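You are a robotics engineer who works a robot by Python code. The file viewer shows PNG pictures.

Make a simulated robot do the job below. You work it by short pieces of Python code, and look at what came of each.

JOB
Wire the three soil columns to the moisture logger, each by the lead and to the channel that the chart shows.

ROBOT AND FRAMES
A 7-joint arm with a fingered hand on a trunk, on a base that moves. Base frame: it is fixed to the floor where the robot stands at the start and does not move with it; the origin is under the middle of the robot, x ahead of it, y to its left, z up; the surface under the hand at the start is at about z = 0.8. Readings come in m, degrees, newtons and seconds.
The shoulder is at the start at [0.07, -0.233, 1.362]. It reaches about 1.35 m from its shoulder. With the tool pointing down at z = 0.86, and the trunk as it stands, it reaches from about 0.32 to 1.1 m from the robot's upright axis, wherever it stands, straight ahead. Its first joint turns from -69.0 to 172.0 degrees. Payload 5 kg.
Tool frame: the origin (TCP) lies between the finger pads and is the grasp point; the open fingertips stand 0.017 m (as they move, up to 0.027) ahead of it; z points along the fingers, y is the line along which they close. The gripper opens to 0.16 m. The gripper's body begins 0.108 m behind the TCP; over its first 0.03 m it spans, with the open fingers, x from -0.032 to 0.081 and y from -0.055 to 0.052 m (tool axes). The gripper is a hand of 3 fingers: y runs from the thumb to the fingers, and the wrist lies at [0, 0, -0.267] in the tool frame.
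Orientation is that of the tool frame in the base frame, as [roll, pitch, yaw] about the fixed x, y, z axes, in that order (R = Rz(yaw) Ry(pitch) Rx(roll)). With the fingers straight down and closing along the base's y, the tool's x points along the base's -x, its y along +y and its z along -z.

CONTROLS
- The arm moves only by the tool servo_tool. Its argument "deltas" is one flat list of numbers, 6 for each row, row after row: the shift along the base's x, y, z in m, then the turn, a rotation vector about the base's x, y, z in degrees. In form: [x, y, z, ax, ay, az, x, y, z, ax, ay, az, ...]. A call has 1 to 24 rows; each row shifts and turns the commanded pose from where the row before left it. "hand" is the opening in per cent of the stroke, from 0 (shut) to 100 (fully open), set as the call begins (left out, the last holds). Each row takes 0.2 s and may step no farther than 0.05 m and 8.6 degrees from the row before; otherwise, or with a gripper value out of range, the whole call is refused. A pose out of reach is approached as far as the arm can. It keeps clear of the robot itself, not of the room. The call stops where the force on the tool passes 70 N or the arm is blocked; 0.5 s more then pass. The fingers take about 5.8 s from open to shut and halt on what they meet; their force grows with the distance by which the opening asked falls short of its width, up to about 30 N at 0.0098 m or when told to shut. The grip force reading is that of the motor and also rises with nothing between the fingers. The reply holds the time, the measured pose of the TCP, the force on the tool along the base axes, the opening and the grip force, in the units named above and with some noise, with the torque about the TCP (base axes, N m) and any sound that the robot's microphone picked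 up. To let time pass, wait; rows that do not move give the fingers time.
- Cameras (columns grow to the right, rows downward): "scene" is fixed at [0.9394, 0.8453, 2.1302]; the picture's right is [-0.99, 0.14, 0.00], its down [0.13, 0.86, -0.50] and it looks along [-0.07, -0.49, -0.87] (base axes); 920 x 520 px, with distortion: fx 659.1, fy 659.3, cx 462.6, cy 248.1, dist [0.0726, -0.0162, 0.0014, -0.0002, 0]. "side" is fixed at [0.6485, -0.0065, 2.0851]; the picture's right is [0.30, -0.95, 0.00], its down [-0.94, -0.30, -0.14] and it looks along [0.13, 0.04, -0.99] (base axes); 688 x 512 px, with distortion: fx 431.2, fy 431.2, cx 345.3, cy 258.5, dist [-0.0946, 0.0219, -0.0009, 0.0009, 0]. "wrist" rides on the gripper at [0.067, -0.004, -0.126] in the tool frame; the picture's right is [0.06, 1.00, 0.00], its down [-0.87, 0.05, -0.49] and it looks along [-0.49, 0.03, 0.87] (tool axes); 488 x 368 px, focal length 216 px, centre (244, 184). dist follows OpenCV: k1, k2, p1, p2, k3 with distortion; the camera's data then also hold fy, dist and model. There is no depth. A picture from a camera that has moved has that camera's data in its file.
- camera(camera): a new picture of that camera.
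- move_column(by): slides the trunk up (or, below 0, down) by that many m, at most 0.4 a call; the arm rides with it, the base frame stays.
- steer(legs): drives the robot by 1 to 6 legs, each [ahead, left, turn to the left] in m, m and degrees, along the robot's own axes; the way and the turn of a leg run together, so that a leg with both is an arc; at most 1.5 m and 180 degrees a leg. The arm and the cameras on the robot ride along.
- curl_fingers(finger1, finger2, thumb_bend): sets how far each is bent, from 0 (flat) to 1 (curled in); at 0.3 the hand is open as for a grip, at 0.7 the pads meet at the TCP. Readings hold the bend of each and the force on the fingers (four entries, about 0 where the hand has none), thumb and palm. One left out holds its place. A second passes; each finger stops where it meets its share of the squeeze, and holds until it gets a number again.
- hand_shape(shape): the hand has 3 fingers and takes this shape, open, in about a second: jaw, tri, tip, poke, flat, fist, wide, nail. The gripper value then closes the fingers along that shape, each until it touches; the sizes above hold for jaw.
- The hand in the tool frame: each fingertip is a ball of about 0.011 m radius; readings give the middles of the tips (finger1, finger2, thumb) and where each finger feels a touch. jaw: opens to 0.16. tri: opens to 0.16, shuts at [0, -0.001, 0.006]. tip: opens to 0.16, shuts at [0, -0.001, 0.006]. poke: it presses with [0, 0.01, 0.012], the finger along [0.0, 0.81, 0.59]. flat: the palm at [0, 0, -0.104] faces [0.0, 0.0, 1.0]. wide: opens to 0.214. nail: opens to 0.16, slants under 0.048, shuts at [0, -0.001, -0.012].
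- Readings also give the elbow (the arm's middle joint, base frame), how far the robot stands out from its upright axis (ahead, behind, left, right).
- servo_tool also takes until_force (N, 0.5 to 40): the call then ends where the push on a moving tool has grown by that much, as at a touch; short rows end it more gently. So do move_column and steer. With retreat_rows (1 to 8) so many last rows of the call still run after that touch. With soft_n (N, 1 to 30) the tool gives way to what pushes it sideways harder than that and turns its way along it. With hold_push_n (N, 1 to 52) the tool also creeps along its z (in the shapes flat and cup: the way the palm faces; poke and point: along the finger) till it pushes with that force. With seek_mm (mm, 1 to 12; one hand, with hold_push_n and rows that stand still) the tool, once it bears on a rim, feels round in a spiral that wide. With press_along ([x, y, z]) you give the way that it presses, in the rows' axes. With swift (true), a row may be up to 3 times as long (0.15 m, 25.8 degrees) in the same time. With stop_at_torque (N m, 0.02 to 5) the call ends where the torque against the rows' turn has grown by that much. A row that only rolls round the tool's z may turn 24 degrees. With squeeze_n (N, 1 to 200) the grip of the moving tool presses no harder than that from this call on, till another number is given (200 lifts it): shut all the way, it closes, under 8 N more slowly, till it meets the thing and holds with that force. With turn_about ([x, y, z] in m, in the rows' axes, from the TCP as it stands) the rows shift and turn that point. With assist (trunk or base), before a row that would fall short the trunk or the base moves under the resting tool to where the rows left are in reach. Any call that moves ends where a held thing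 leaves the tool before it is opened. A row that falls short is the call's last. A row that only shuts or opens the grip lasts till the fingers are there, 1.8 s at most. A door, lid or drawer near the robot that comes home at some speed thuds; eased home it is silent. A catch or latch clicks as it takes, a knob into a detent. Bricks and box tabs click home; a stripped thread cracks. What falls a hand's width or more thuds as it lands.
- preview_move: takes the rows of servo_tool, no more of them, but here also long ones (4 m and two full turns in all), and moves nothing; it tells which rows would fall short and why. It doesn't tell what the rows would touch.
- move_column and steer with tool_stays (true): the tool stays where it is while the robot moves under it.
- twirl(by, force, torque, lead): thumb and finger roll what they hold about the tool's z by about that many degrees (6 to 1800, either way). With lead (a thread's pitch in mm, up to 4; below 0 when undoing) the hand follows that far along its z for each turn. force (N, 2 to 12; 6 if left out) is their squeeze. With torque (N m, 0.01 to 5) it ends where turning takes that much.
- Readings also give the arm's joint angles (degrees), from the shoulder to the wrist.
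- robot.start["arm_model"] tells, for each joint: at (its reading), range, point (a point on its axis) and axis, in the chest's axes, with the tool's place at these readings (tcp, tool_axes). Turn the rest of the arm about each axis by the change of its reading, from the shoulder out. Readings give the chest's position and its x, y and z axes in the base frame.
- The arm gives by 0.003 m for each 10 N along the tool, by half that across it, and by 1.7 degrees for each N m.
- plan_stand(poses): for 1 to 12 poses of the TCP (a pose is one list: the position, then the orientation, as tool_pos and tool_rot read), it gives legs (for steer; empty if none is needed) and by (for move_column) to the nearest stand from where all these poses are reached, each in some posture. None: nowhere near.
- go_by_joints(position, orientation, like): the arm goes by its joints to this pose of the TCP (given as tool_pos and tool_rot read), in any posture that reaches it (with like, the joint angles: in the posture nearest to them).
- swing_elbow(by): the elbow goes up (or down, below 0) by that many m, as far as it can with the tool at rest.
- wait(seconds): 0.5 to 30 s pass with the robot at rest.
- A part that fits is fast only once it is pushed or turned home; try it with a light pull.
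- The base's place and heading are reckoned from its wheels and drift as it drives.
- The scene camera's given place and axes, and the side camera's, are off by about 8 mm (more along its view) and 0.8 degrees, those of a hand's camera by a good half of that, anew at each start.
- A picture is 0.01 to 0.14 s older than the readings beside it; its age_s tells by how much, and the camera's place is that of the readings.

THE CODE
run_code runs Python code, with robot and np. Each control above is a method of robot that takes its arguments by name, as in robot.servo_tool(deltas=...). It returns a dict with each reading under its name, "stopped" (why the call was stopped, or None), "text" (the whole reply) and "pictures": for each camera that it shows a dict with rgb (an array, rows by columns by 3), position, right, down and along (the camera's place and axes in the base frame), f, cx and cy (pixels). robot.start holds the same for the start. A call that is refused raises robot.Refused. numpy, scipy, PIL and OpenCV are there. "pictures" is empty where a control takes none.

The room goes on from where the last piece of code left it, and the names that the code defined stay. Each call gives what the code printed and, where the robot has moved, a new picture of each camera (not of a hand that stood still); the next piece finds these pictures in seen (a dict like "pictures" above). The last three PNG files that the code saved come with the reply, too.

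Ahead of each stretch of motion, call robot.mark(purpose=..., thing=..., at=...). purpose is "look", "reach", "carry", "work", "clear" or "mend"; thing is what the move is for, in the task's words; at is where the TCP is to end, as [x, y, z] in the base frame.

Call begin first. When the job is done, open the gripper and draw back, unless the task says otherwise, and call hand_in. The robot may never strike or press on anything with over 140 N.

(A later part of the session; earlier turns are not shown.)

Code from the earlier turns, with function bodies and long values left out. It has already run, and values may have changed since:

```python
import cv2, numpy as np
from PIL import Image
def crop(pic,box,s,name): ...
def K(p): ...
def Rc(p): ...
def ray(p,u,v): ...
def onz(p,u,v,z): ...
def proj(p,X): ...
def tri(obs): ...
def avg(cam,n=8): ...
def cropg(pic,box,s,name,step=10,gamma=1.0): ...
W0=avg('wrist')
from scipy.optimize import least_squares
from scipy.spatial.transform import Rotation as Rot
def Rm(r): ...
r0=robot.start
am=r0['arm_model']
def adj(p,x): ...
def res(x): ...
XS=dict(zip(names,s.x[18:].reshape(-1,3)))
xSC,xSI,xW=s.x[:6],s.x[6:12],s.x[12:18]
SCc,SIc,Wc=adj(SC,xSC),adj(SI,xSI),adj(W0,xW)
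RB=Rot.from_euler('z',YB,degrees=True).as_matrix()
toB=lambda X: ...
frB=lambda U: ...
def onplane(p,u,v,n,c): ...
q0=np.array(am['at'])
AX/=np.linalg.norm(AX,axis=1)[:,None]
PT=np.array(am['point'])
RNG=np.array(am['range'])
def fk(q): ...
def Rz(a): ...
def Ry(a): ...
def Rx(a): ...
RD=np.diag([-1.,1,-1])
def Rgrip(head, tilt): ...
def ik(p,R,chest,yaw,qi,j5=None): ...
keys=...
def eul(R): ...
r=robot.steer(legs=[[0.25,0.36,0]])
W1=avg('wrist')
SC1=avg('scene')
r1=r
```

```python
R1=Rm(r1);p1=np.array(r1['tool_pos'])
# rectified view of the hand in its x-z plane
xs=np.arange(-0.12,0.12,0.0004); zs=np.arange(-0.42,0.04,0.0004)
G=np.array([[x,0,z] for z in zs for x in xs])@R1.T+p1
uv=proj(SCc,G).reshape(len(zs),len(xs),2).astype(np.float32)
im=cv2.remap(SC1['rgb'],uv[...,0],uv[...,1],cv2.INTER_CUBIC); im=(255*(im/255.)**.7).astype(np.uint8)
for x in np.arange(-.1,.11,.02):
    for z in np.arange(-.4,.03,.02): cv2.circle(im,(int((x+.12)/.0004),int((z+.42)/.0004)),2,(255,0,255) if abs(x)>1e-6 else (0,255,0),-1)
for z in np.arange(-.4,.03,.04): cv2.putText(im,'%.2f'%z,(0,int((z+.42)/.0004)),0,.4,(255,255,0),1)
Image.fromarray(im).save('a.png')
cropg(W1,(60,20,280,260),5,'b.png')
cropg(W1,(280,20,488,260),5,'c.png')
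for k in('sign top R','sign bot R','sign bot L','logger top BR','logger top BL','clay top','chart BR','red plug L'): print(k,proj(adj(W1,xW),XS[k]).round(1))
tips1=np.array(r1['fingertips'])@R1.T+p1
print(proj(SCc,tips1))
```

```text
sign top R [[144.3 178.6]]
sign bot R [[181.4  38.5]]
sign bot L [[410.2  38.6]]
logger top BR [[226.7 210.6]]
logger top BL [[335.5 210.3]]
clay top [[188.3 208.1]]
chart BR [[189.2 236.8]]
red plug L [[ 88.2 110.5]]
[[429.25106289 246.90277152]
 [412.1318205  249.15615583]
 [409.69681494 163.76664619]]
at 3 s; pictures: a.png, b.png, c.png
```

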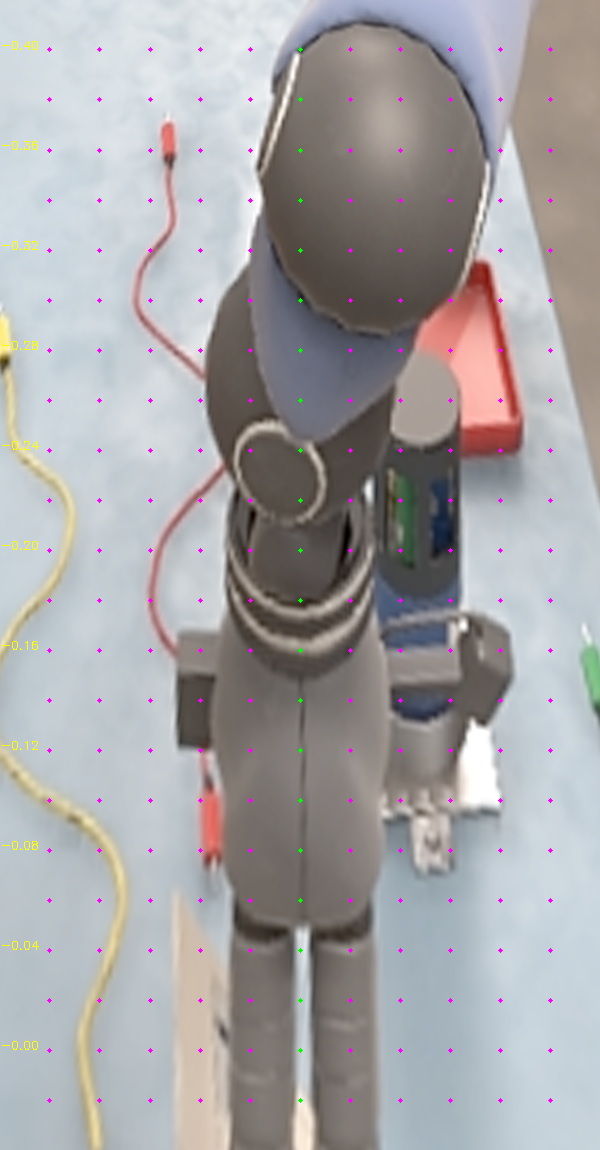

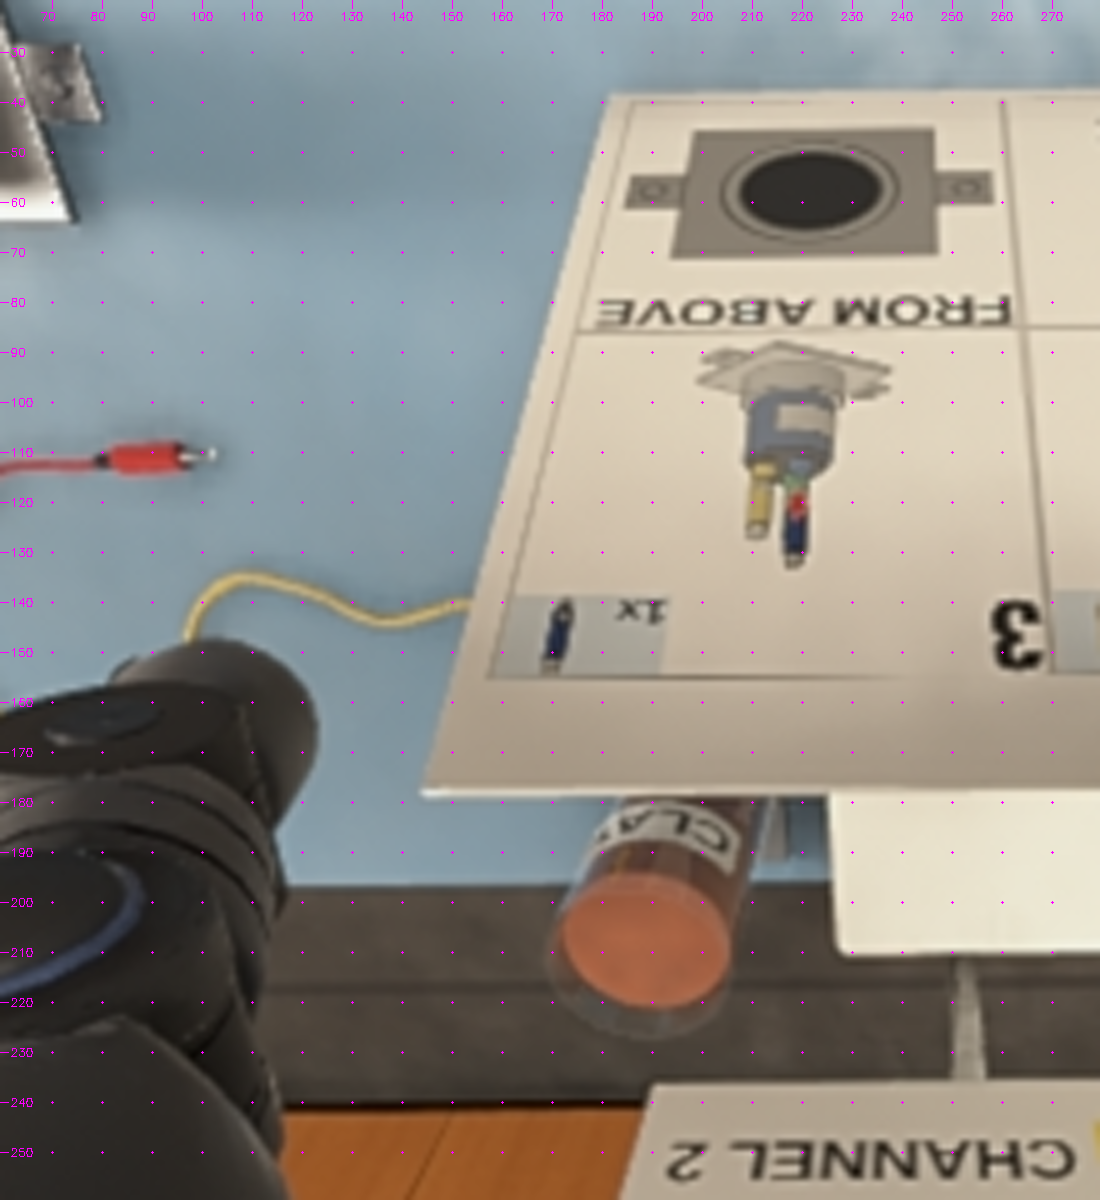

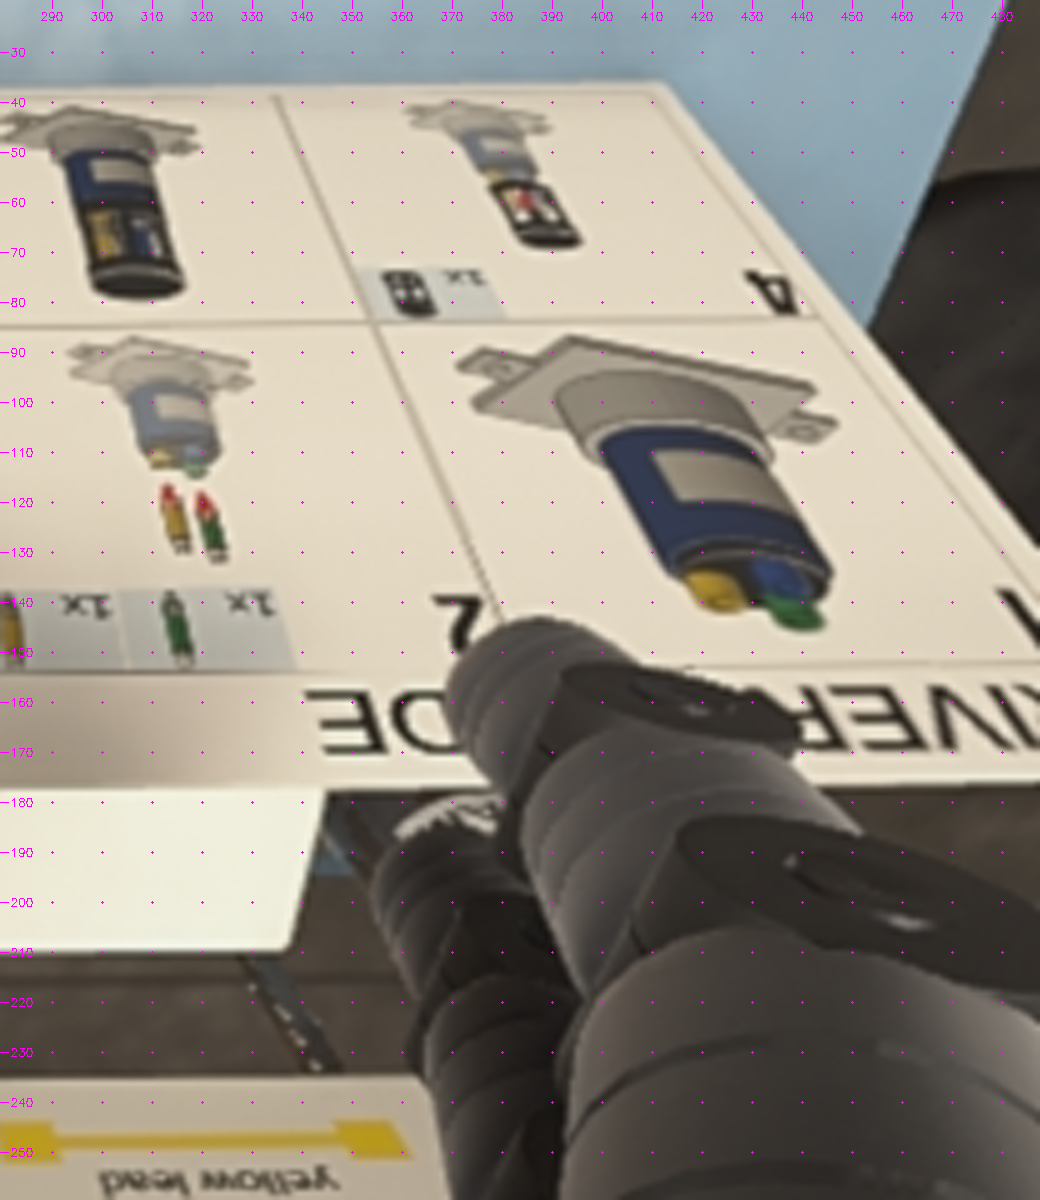

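```python
from scipy.spatial.transform import Slerp
from scipy.interpolate import PchipInterpolator
ST={'p':np.array(r1['tool_pos']),'R':Rm(r1),'r':r1}
def show(r):
    R=RB.T@Rm(r); h=np.degrees(np.arctan2(-R[1,0],-R[0,0])); t=np.degrees(np.arcsin(R[2,0]))
    print('t',r['clock'],'stop',r['stopped'],'B',toB(r['tool_pos']).round(4),'head %.1f tilt %.1f roll %.1f'%(h,t,np.degrees(np.arcsin(R[2,1]))),'F',toB(r['contact_force']).round(1),'gap',r['finger_gap'],'grip',r['grip_force'],r['finger forces'])
    print('   tips',r['fingertips'],'q',r['joint angles'],[ (k,r[k]) for k in r if k not in robot.start])
def rows_of(poses):
    p,R=ST['p'],ST['R']; d=[]
    for a,b in poses:
        d+=list(a-p)+list(Rot.from_matrix(b@R.T).as_rotvec(degrees=True)); p,R=a,b
    return [float(x) for x in d]
def path(wps,step=0.035,ang=7.0,n=None,ease=True):
    # wps: list of (U in bench frame, R in bench frame)
    Ps=[ST['p']]+[frB(w[0]) for w in wps]; Rs=[ST['R']]+[RB@w[1] for w in wps]
    L=[max(np.linalg.norm(Ps[i+1]-Ps[i])/step,np.degrees(Rot.from_matrix(Rs[i+1]@Rs[i].T).magnitude())/ang,1e-3) for i in range(len(wps))]
    T=np.r_[0,np.cumsum(L)]; n=n or max(1,int(np.ceil(T[-1]*(1.05 if ease else 1))))
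    s=np.linspace(0,1,n+1)[1:]
    if ease and n>3: s=s-0.18*np.sin(2*np.pi*s)/(2*np.pi)
    s=np.clip(s*T[-1],0,T[-1])
    return list(zip(PchipInterpolator(T,np.array(Ps))(s),Slerp(T,Rot.from_matrix(Rs))(s).as_matrix()))
def run(poses,still=0,quiet=False,**kw):
    poses=list(poses)+[poses[-1] if poses else (ST['p'],ST['R'])]*still
    for i in range(0,len(poses),24):
        ch=poses[i:i+24]
        r=robot.servo_tool(deltas=rows_of(ch),**kw); ST['r']=r
        if r['stopped'] or 'hold_push_n' in kw or 'soft_n' in kw:
            ST['p'],ST['R']=np.array(r['tool_pos']),Rm(r)
            if r['stopped']: break
        else: ST['p'],ST['R']=ch[-1]
    if not quiet: show(r)
    return r
def mark(pu,th,U): robot.mark(purpose=pu,thing=th,at=[float(x) for x in frB(U).round(4)])
a=toB(onz(Wc,421.5,119.7,.810)); b=toB(onz(Wc,443,119.5,.810)); print(a,b,np.degrees(np.arctan2(*(b-a)[[1,0]])))
mark('reach','green lead',(0.701,0.172,0.81))
r=robot.hand_shape(shape='nail'); show(r)
r=run(path([((0.78,0.155,1.03),Rgrip(50,0)),((0.701,0.172,0.87),Rgrip(90,0))],n=20),hand=17)
```

```text
[0.70130828 0.15777356 0.81      ] [0.7010149  0.20372418 0.81      ] 90.36580442256523
t 3.7 stop None B [0.9282 0.1189 1.1568] head -3.4 tilt 0.1 roll 0.1 F [ 0.6 -0.4  0.6] gap 0.16 grip 0.1 [0.0, 0.0, 0.1, 0.0, 0.1, 0.1]
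   tips [[0.0149, 0.09, 0.0053], [-0.0148, 0.09, 0.006], [0.0001, -0.0924, 0.005]] q [115.5, 40.0, -103.9, 117.1, -83.8, 18.3, 75.8] []
t 8.7 stop None B [0.7003 0.1752 0.8704] head 89.8 tilt 0.0 roll -0.0 F [ 0.2 -0.2 -1.6] gap 0.0282 grip 0.1 [0.0, 0.0, 0.0, 0.0, 0.1, 0.0]
   tips [[0.0157, 0.0245, -0.0124], [-0.014, 0.0241, -0.0116], [0.0001, -0.0249, -0.0127]] q [98.4, 31.5, -123.8, 140.1, -65.0, -17.2, 9.5] [("joints allow a turn about the tool's z of", [160.0, -180.0])]
at 9 s; pictures: scene, wrist, side
```

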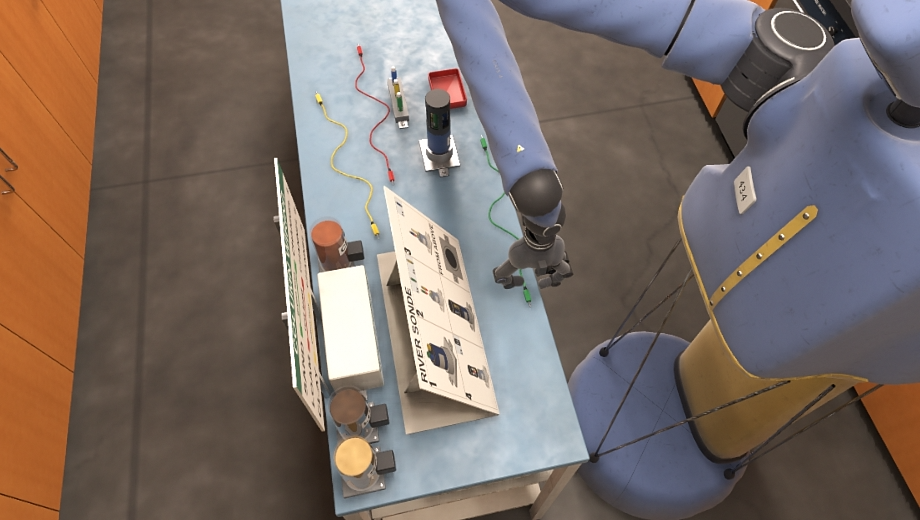

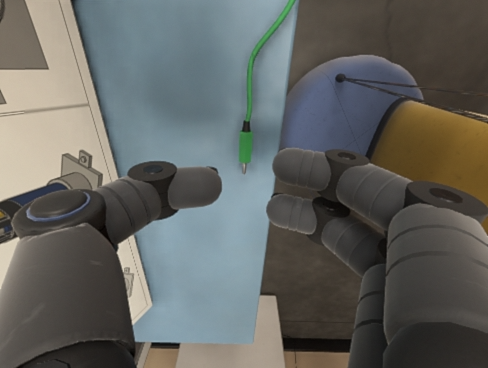

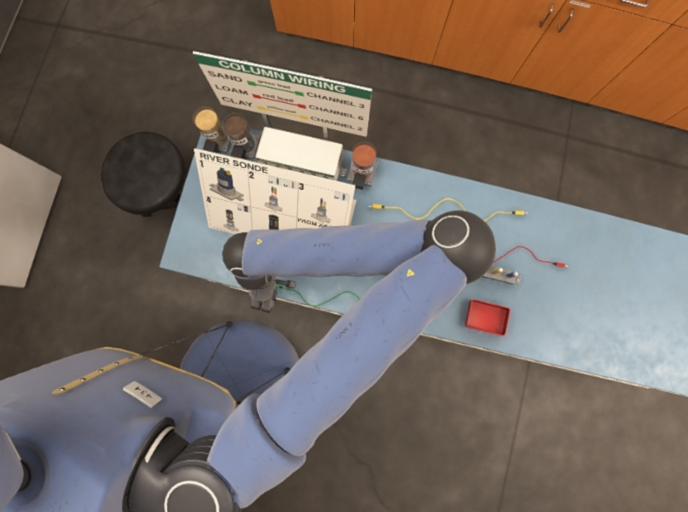

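```python
r2=ST['r'];print(r2['text'])
W2=avg('wrist');SC2=avg('scene')
cropg(W2,(160,100,340,245),7,'a.png',gamma=.8)
cropg(SC2,(480,215,590,315),10,'b.png',gamma=.7)
cropg(W2,(225,110,268,182),16,'c.png',step=5)
print(W2['position'],(W2['position']-r2['tool_pos'])@Rm(r2),Rc(W2)@Rm(r2))
```

```text
clock: 8.7
tool_pos: [0.6883, 0.2176, 0.8704]
tool_rot: [-180.0, 0.0, -86.7]
contact_force: [0.2, -0.2, -1.6]
torque: [-0.01, 0.02, -0.05]
finger_gap: 0.0282
grip_force: 0.1
shape: nail
bend: [0.68, 0.68, 0.54]
finger forces: [0.0, 0.0, 0.0, 0.0, 0.1, 0.0]
fingertips: [[0.0157, 0.0245, -0.0124], [-0.014, 0.0241, -0.0116], [0.0001, -0.0249, -0.0127]]
joint angles: [98.4, 31.5, -123.8, 140.1, -65.0, -17.2, 9.5]
elbow: [0.8144, -0.1436, 1.4132]
joints allow a turn about the tool's z of: [160.0, -180.0]
trunk travel left (down, up): [-0.752, 0.188]
robot x, y, heading: [0.2513, 0.3552, 0.2]
stands out: [0.654, 0.28, 0.28, 0.6]
chest position: [0.2534, 0.3512, 1.3618]
chest axes: [[1.0, 0.0029, -0.0041], [-0.0029, 1.0, 0.0035], [0.0041, -0.0034, 1.0]]
[0.6972 0.153  0.9965] [ 0.0650052  -0.00516661 -0.1261    ] [[ 6.11481829e-02  9.98074927e-01 -3.00000000e-04]
 [-8.69295098e-01  5.30478366e-02 -4.91400000e-01]
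 [-4.90458468e-01  3.03175075e-02  8.71000000e-01]]
at 9 s; pictures: a.png, b.png, c.png
```

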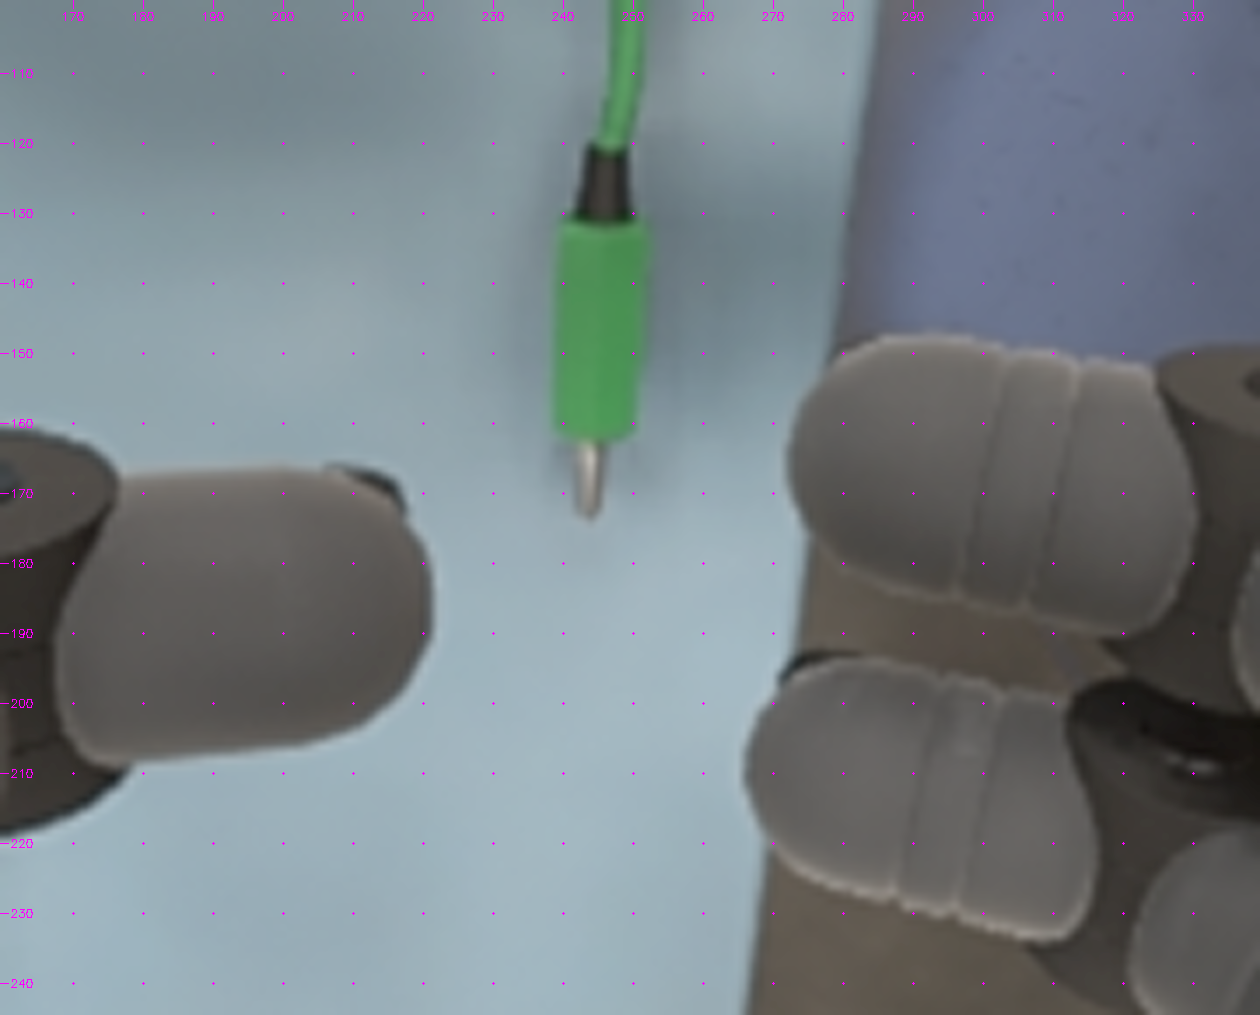

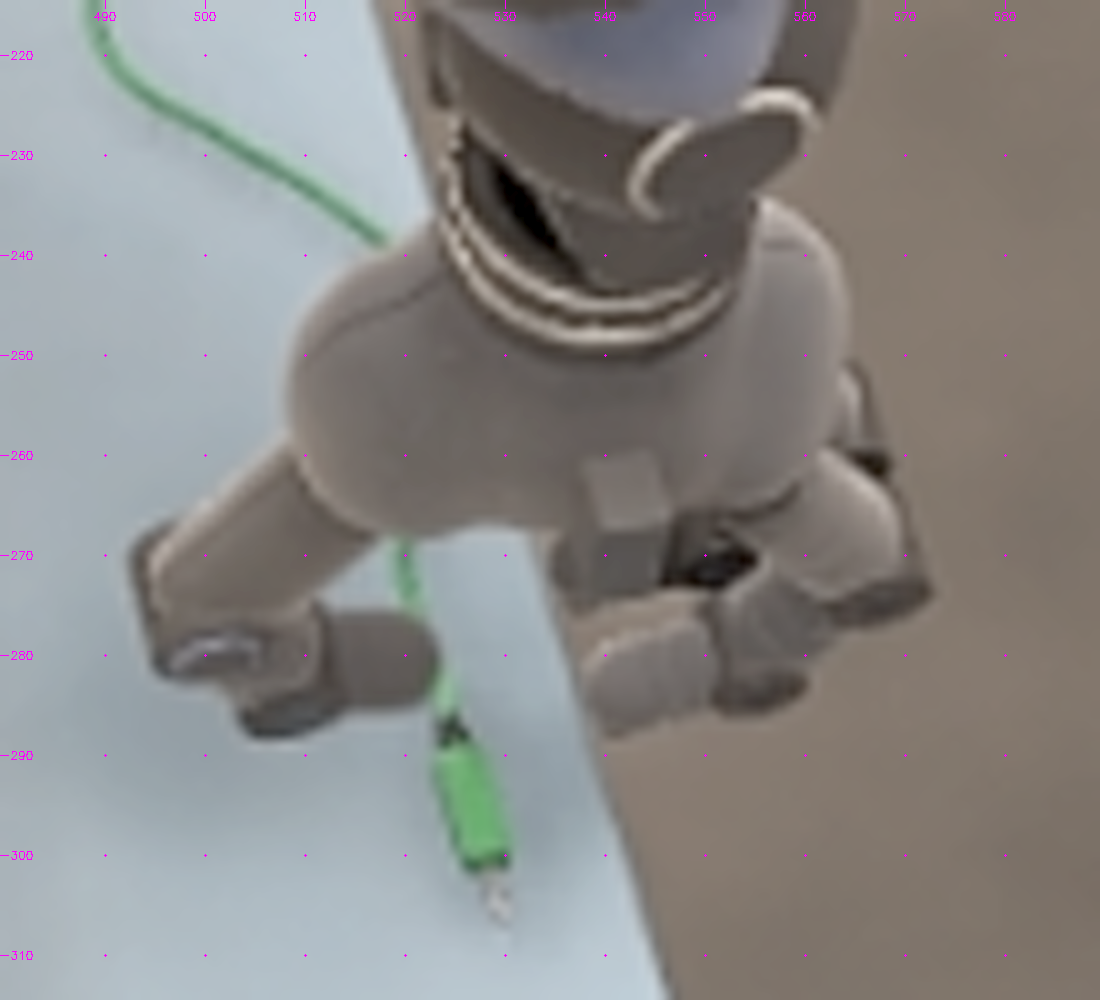

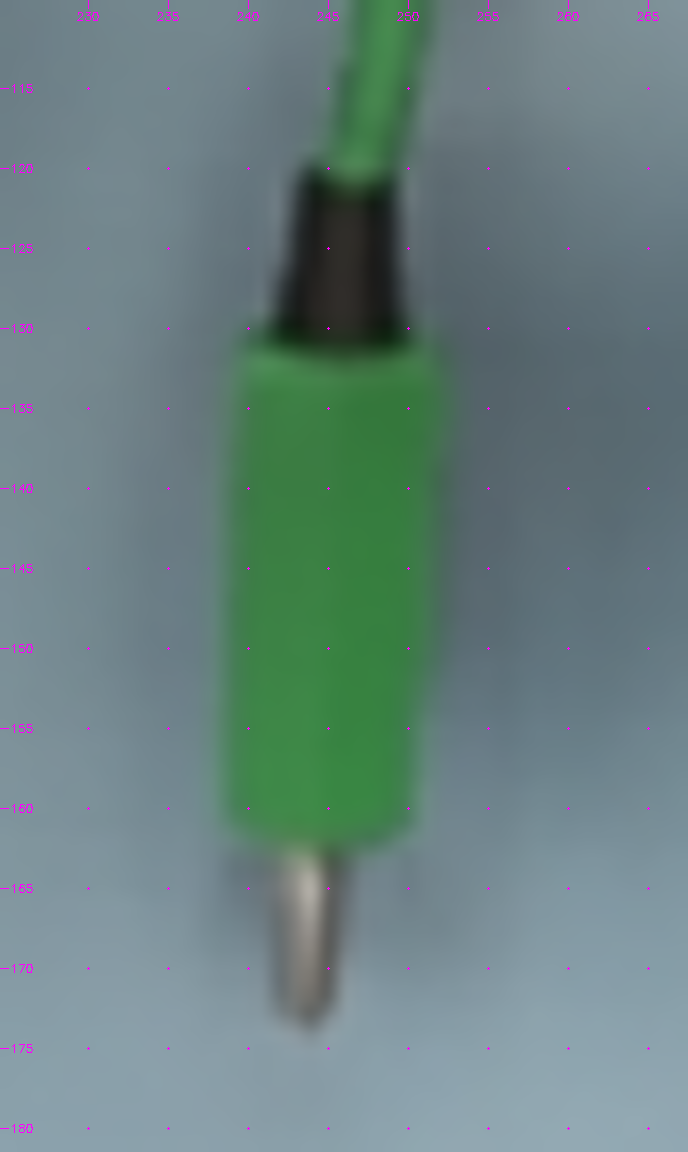

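```python
ps=[robot.camera(camera='wrist') for i in range(12)]
print(ps[0].keys())
print(np.array([q['pictures']['wrist']['position'] for q in ps]).std(0), np.array([q['pictures']['wrist']['along'] for q in ps]).std(0))
if 'tool_pos' in ps[0]: print(np.array([q['tool_pos'] for q in ps]).mean(0),np.array([q['tool_pos'] for q in ps]).std(0))
for W,r in((W0,r0),(W1,r1),(W2,r2)): print(((W['position']-r['tool_pos'])@Rm(r)).round(4), (Rc(W)@Rm(r)).round(4).tolist())
for nm,uv in(('boot end',(246.5,120)),('body rear',(245.8,130.3)),('body front',(244.3,160.5)),('pin tip',(243.5,173.8)),('l',(238.9,145)),('r',(251.6,146))):
    print(nm,toB(onz(W2,*uv,.8095)).round(4))
print(toB(ST['p']),toB(W2['position']))
t2=np.array([[0.015,0.0243,-0.012],[-0.015,0.0243,-0.012],[0,-0.0249,-0.0127]])
print(proj(W2,(t2-[0.067,-0.004,-0.126])@Rm(r2).T+W2['position']))
```

```text
dict_keys(['stopped', 'text', 'taken', 'pictures'])
[1.11022302e-16 0.00000000e+00 2.22044605e-16] [0.00000000e+00 1.66533454e-16 3.33066907e-16]
[ 0.065  -0.003  -0.1258] [[0.0601, 0.9982, 0.0017], [-0.8683, 0.0532, -0.4932], [-0.4924, 0.028, 0.8699]]
[ 0.0665 -0.0047 -0.1251] [[0.0627, 0.998, -0.0012], [-0.8685, 0.0539, -0.4927], [-0.4918, 0.0319, 0.8701]]
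[ 0.065  -0.0052 -0.1261] [[0.0611, 0.9981, -0.0003], [-0.8693, 0.053, -0.4914], [-0.4905, 0.0303, 0.871]]
boot end [0.7006 0.1528 0.8095]
body rear [0.7006 0.1616 0.8095]
body front [0.7003 0.1902 0.8095]
pin tip [0.7002 0.2042 0.8095]
l [0.706  0.1753 0.8095]
r [0.6945 0.1756 0.8095]
[0.701 0.172 0.87 ] [0.70524001 0.11015158 0.9965    ]
[[286.92927114 168.02475386]
 [279.61305818 209.73641715]
 [202.86154136 186.40083293]]
at 9 s; pictures: none, as the robot has not moved
```

```python
def cmdpose():
    t=robot.preview_move(deltas=[0,0,0,0,0,0]); k=[k for k in t if k.startswith('fingertips')][0]
    return (np.array(t[k])-np.array(ST['r']['fingertips'])@ST['R'].T).mean(0)
print(toB(cmdpose()))
ST['p']=frB((0.7008,0.1755,0.8703))
r=run(path([((0.7016,0.171,0.811),Rgrip(90,0))],n=5),hand=13.5)
r=run([],still=4,hold_push_n=3)
print(r['text'])
```

```text
[0.70121004 0.17560085 0.87043333]
t 10.2 stop None B [0.7019 0.1703 0.8106] head 89.8 tilt 0.0 roll 0.1 F [0.  0.1 0.1] gap 0.0211 grip 0.0 [0.1, 0.0, 0.0, 0.0, 0.0, 0.0]
   tips [[0.0157, 0.0214, -0.0108], [-0.0147, 0.0211, -0.0108], [0.0004, -0.0237, -0.0121]] q [92.7, 31.6, -126.5, 135.8, -62.6, -22.7, 4.8] [("joints allow a turn about the tool's z of", [170.0, -170.0])]
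t 11.3 stop None B [0.7013 0.1704 0.8058] head 89.8 tilt 0.0 roll -0.0 F [0.6 0.4 0.6] gap 0.0211 grip 0.0 [0.1, 0.0, 0.0, 0.0, 0.0, 0.0]
   tips [[0.0157, 0.0214, -0.0108], [-0.0147, 0.0211, -0.0108], [0.0004, -0.0237, -0.0121]] q [92.3, 31.6, -126.6, 135.5, -62.5, -23.0, 4.5] [('mean force', [-0.14, -0.1, -0.09]), ("joints allow a turn about the tool's z of", [170.0, -170.0])]
clock: 11.3
tool_pos: [0.6896, 0.2129, 0.8058]
tool_rot: [-180.0, 0.0, -86.7]
contact_force: [0.6, 0.4, 0.6]
mean force: [-0.14, -0.1, -0.09]
torque: [-0.02, -0.04, 0.03]
finger_gap: 0.0211
grip_force: 0.0
shape: nail
bend: [0.7, 0.7, 0.55]
finger forces: [0.1, 0.0, 0.0, 0.0, 0.0, 0.0]
fingertips: [[0.0157, 0.0214, -0.0108], [-0.0147, 0.0211, -0.0108], [0.0004, -0.0237, -0.0121]]
joint angles: [92.3, 31.6, -126.6, 135.5, -62.5, -23.0, 4.5]
elbow: [0.8115, -0.1431, 1.3609]
joints allow a turn about the tool's z of: [170.0, -170.0]
trunk travel left (down, up): [-0.752, 0.188]
robot x, y, heading: [0.2513, 0.3552, 0.2]
stands out: [0.659, 0.28, 0.28, 0.602]
chest position: [0.2533, 0.3511, 1.3614]
chest axes: [[1.0, 0.0029, -0.004], [-0.0029, 1.0, 0.0035], [0.0041, -0.0035, 1.0]]
at 11 s; pictures: scene, wrist, side
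```

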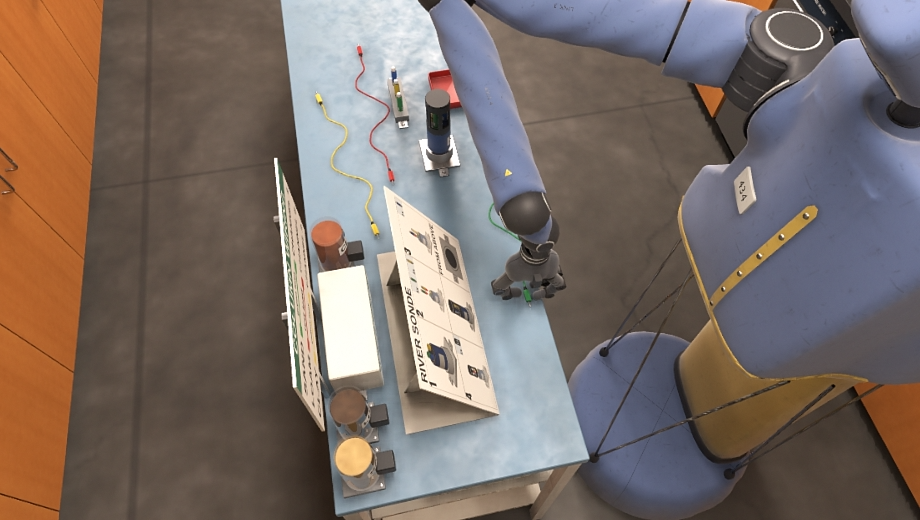

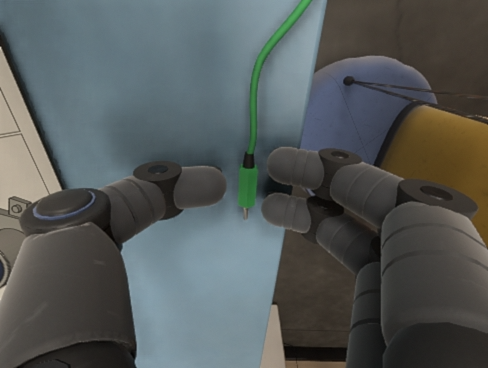

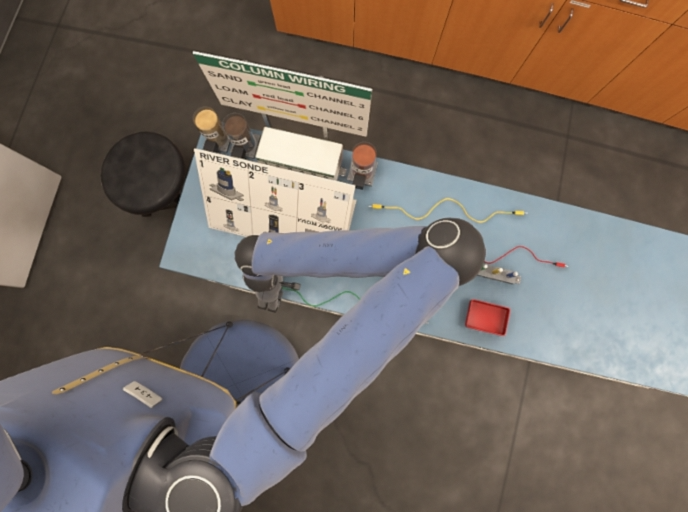

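```python
W3=avg('wrist');r3=ST['r']
cropg(W3,(195,135,300,235),10,'a.png',step=5,gamma=.8)
r=run([],still=5,hold_push_n=3)
```

```text
t 12.6 stop None B [0.7032 0.1715 0.8017] head 89.8 tilt 0.0 roll -0.0 F [ 0.4 -0.9 -0.2] gap 0.0211 grip 0.1 [0.1, 0.1, 0.1, 0.0, 0.0, 0.1]
   tips [[0.0157, 0.0214, -0.0108], [-0.0147, 0.0211, -0.0108], [0.0004, -0.0237, -0.0121]] q [91.9, 31.5, -126.7, 135.2, -62.3, -23.4, 4.2] [('mean force', [0.08, -0.11, -0.09]), ("joints allow a turn about the tool's z of", [170.0, -170.0])]
at 13 s; pictures: scene, wrist, side, a.png
```

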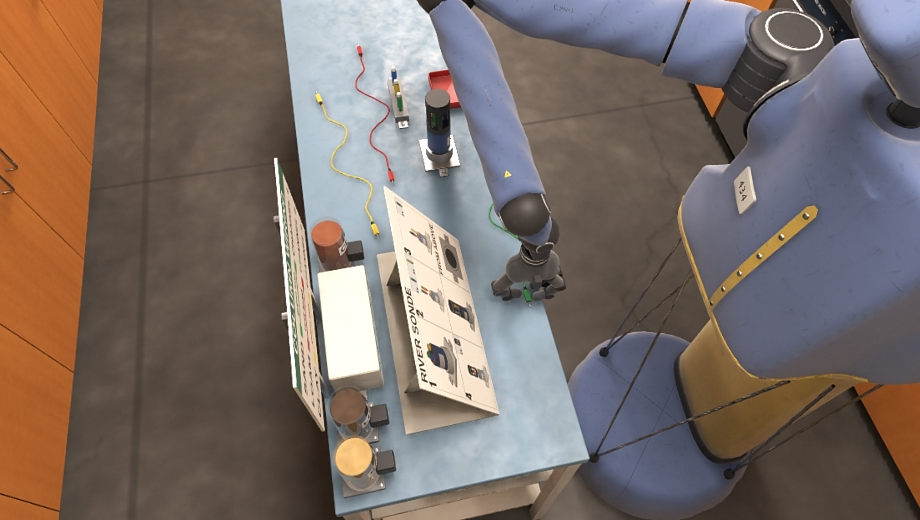

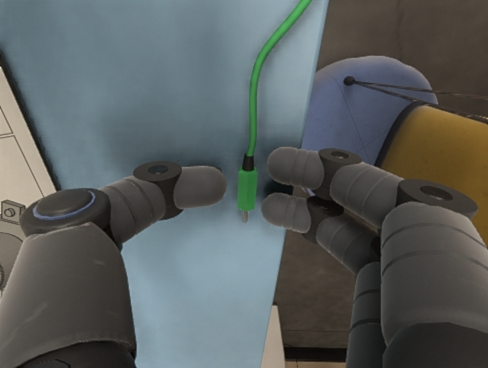

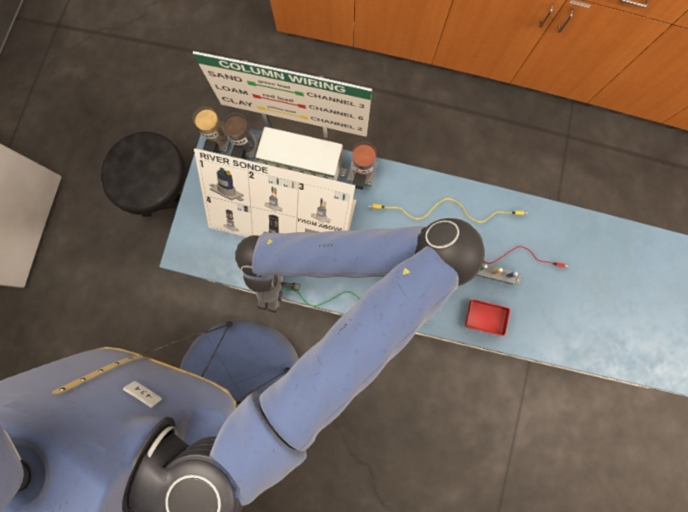

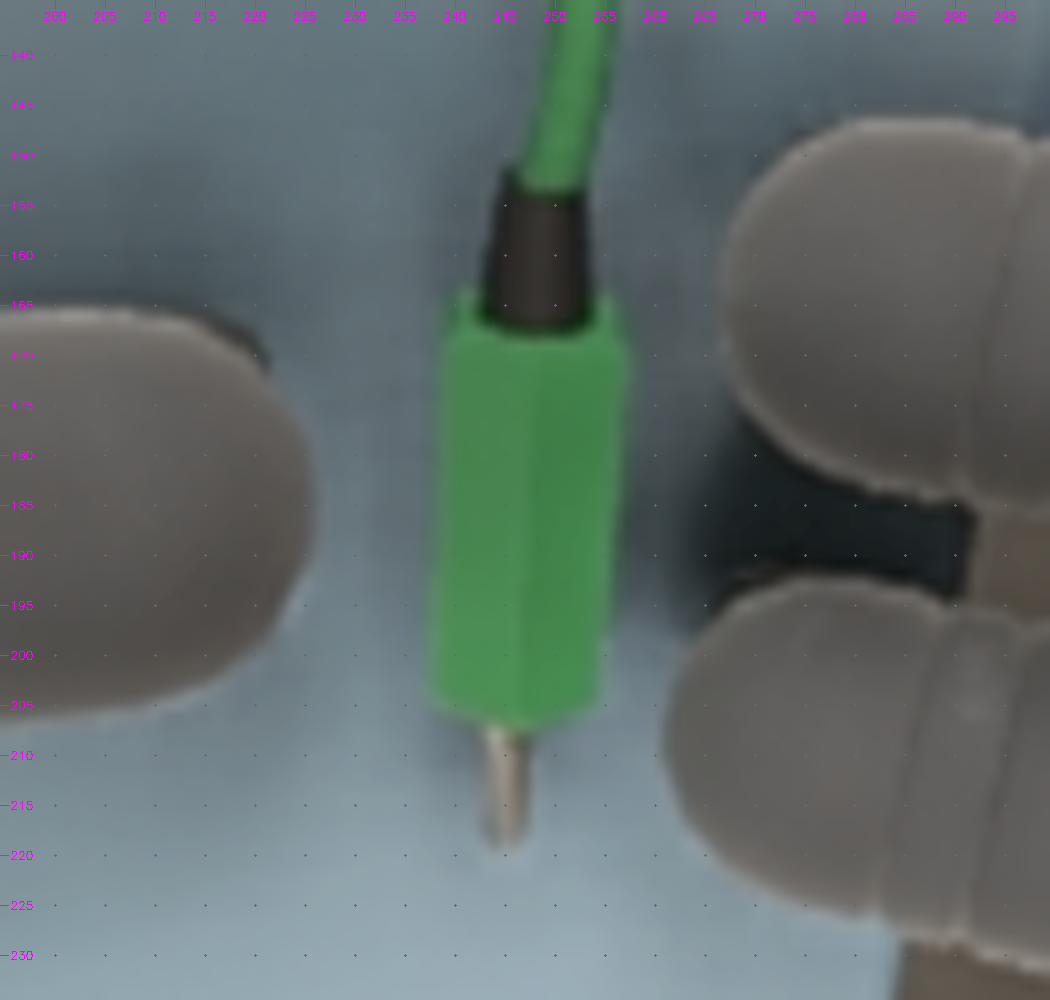

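```python
for nm,a,b in(('boot end',(246.5,120),(248.8,151.3)),('body rear',(245.8,130.3),(248.2,166)),('pin tip',(243.5,173.8),(245,219.3))):
    X,e=tri([(W2,*a),(W3,*b)]);print(nm,toB(X).round(4),e)
r=run([],still=6,hold_push_n=3)
```

```text
boot end [0.7007 0.1562 0.7945] [array([-0.5,  0. ]), array([ 0.7, -0.1])]
body rear [0.7008 0.1639 0.8014] [array([-0.4,  0. ]), array([ 0.5, -0. ])]
pin tip [0.7003 0.208  0.8019] [array([-0.2,  0. ]), array([ 0.3, -0. ])]
t 13.9 stop None B [0.702  0.1707 0.7986] head 89.8 tilt 0.0 roll -0.0 F [-0.2 -0.7  3.6] gap 0.0208 grip 0.1 [1.2, 1.2, 0.0, 0.1, 0.9, 0.0]
   tips [[0.0157, 0.0214, -0.0108], [-0.0147, 0.0211, -0.0108], [0.0004, -0.0237, -0.0121]] q [91.6, 31.6, -126.8, 134.9, -62.2, -23.6, 3.9] [('mean force', [-0.16, -0.26, 0.68]), ('touch', [[0.015, 0.0168, -0.001], [-0.0153, 0.017, -0.001], [-0.0008, -0.023, -0.001]]), ("joints allow a turn about the tool's z of", [170.0, -170.0])]
at 14 s; pictures: scene, wrist, side
```

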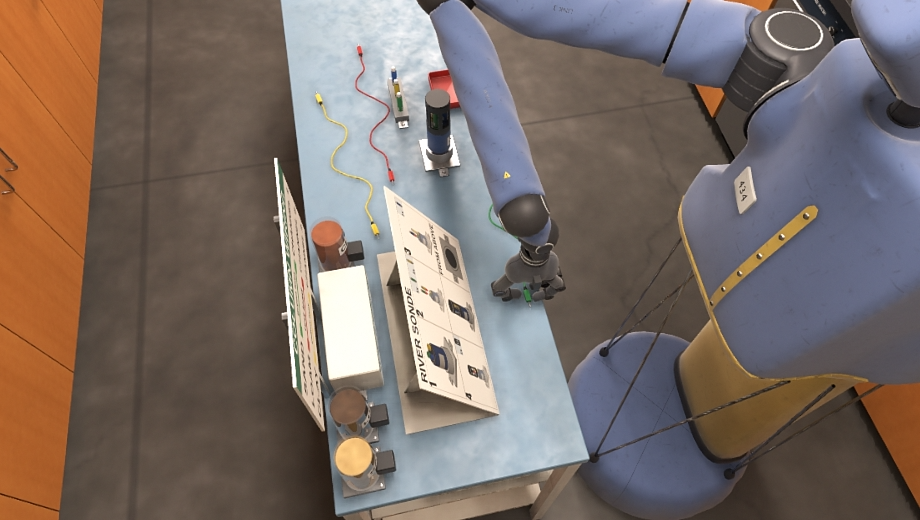

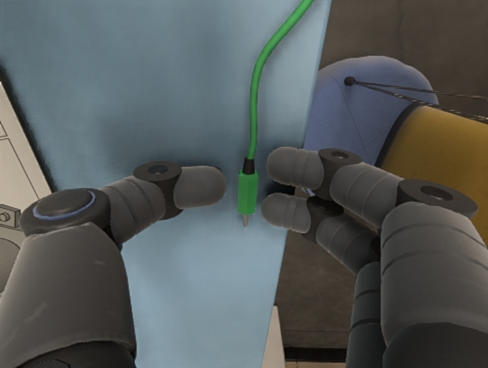

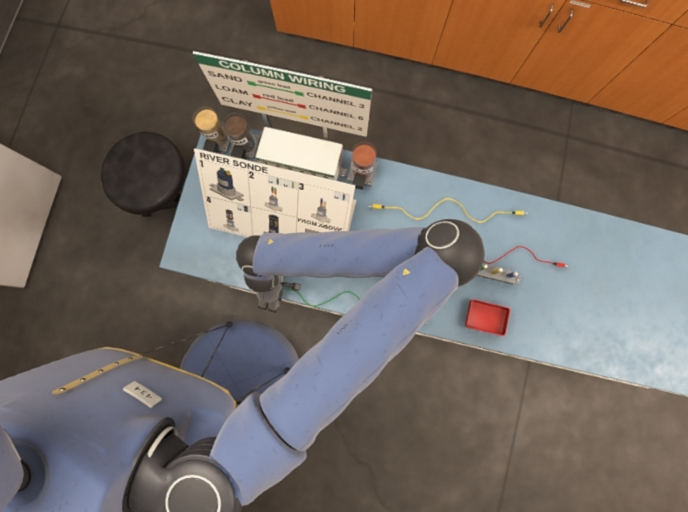

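```python
W4=avg('wrist');r4=ST['r']
Mc=Rot.from_matrix([Rc(W)@Rm(r) for W,r in((W0,r0),(W1,r1),(W2,r2),(W3,r3),(W4,r4))]).mean().as_matrix()
pc=np.mean([(W['position']-r['tool_pos'])@Rm(r) for W,r in((W0,r0),(W1,r1),(W2,r2),(W3,r3),(W4,r4))],0);print(pc)
TC0={'position':np.array([0.0665,-0.004,-0.126]),'right':Mc[0],'down':Mc[1],'along':Mc[2],'f':215.5,'cx':243.5,'cy':183.5}
cropg(W4,(195,135,300,235),10,'a.png',step=5,gamma=.8)
r=run([],still=5,hand=0,squeeze_n=5,hold_push_n=3)
W5=avg('wrist')
cropg(W5,(195,135,300,235),10,'b.png',step=5,gamma=.8)
```

```text
[ 0.06535917 -0.0048229  -0.12558189]
t 15.9 stop None B [0.7022 0.1708 0.7981] head 89.9 tilt 0.0 roll -0.1 F [-1.5 -0.5  4.2] gap 0.0051 grip 5.5 [1.6, 3.9, 0.1, 0.1, 6.0, 0.0]
   tips [[0.0147, 0.0112, -0.012], [-0.0149, 0.0132, -0.0121], [0.0008, -0.0166, -0.0122]] q [91.5, 31.6, -126.8, 134.9, -62.2, -23.7, 3.8] [('mean force', [0.01, -0.14, 2.48]), ('touch', [[0.0142, 0.0036, -0.0074], [-0.0148, 0.0064, -0.0062], [-0.0002, -0.0079, -0.0072]]), ("joints allow a turn about the tool's z of", [170.0, -170.0])]
at 21 s; pictures: scene, wrist, side, a.png, b.png
```

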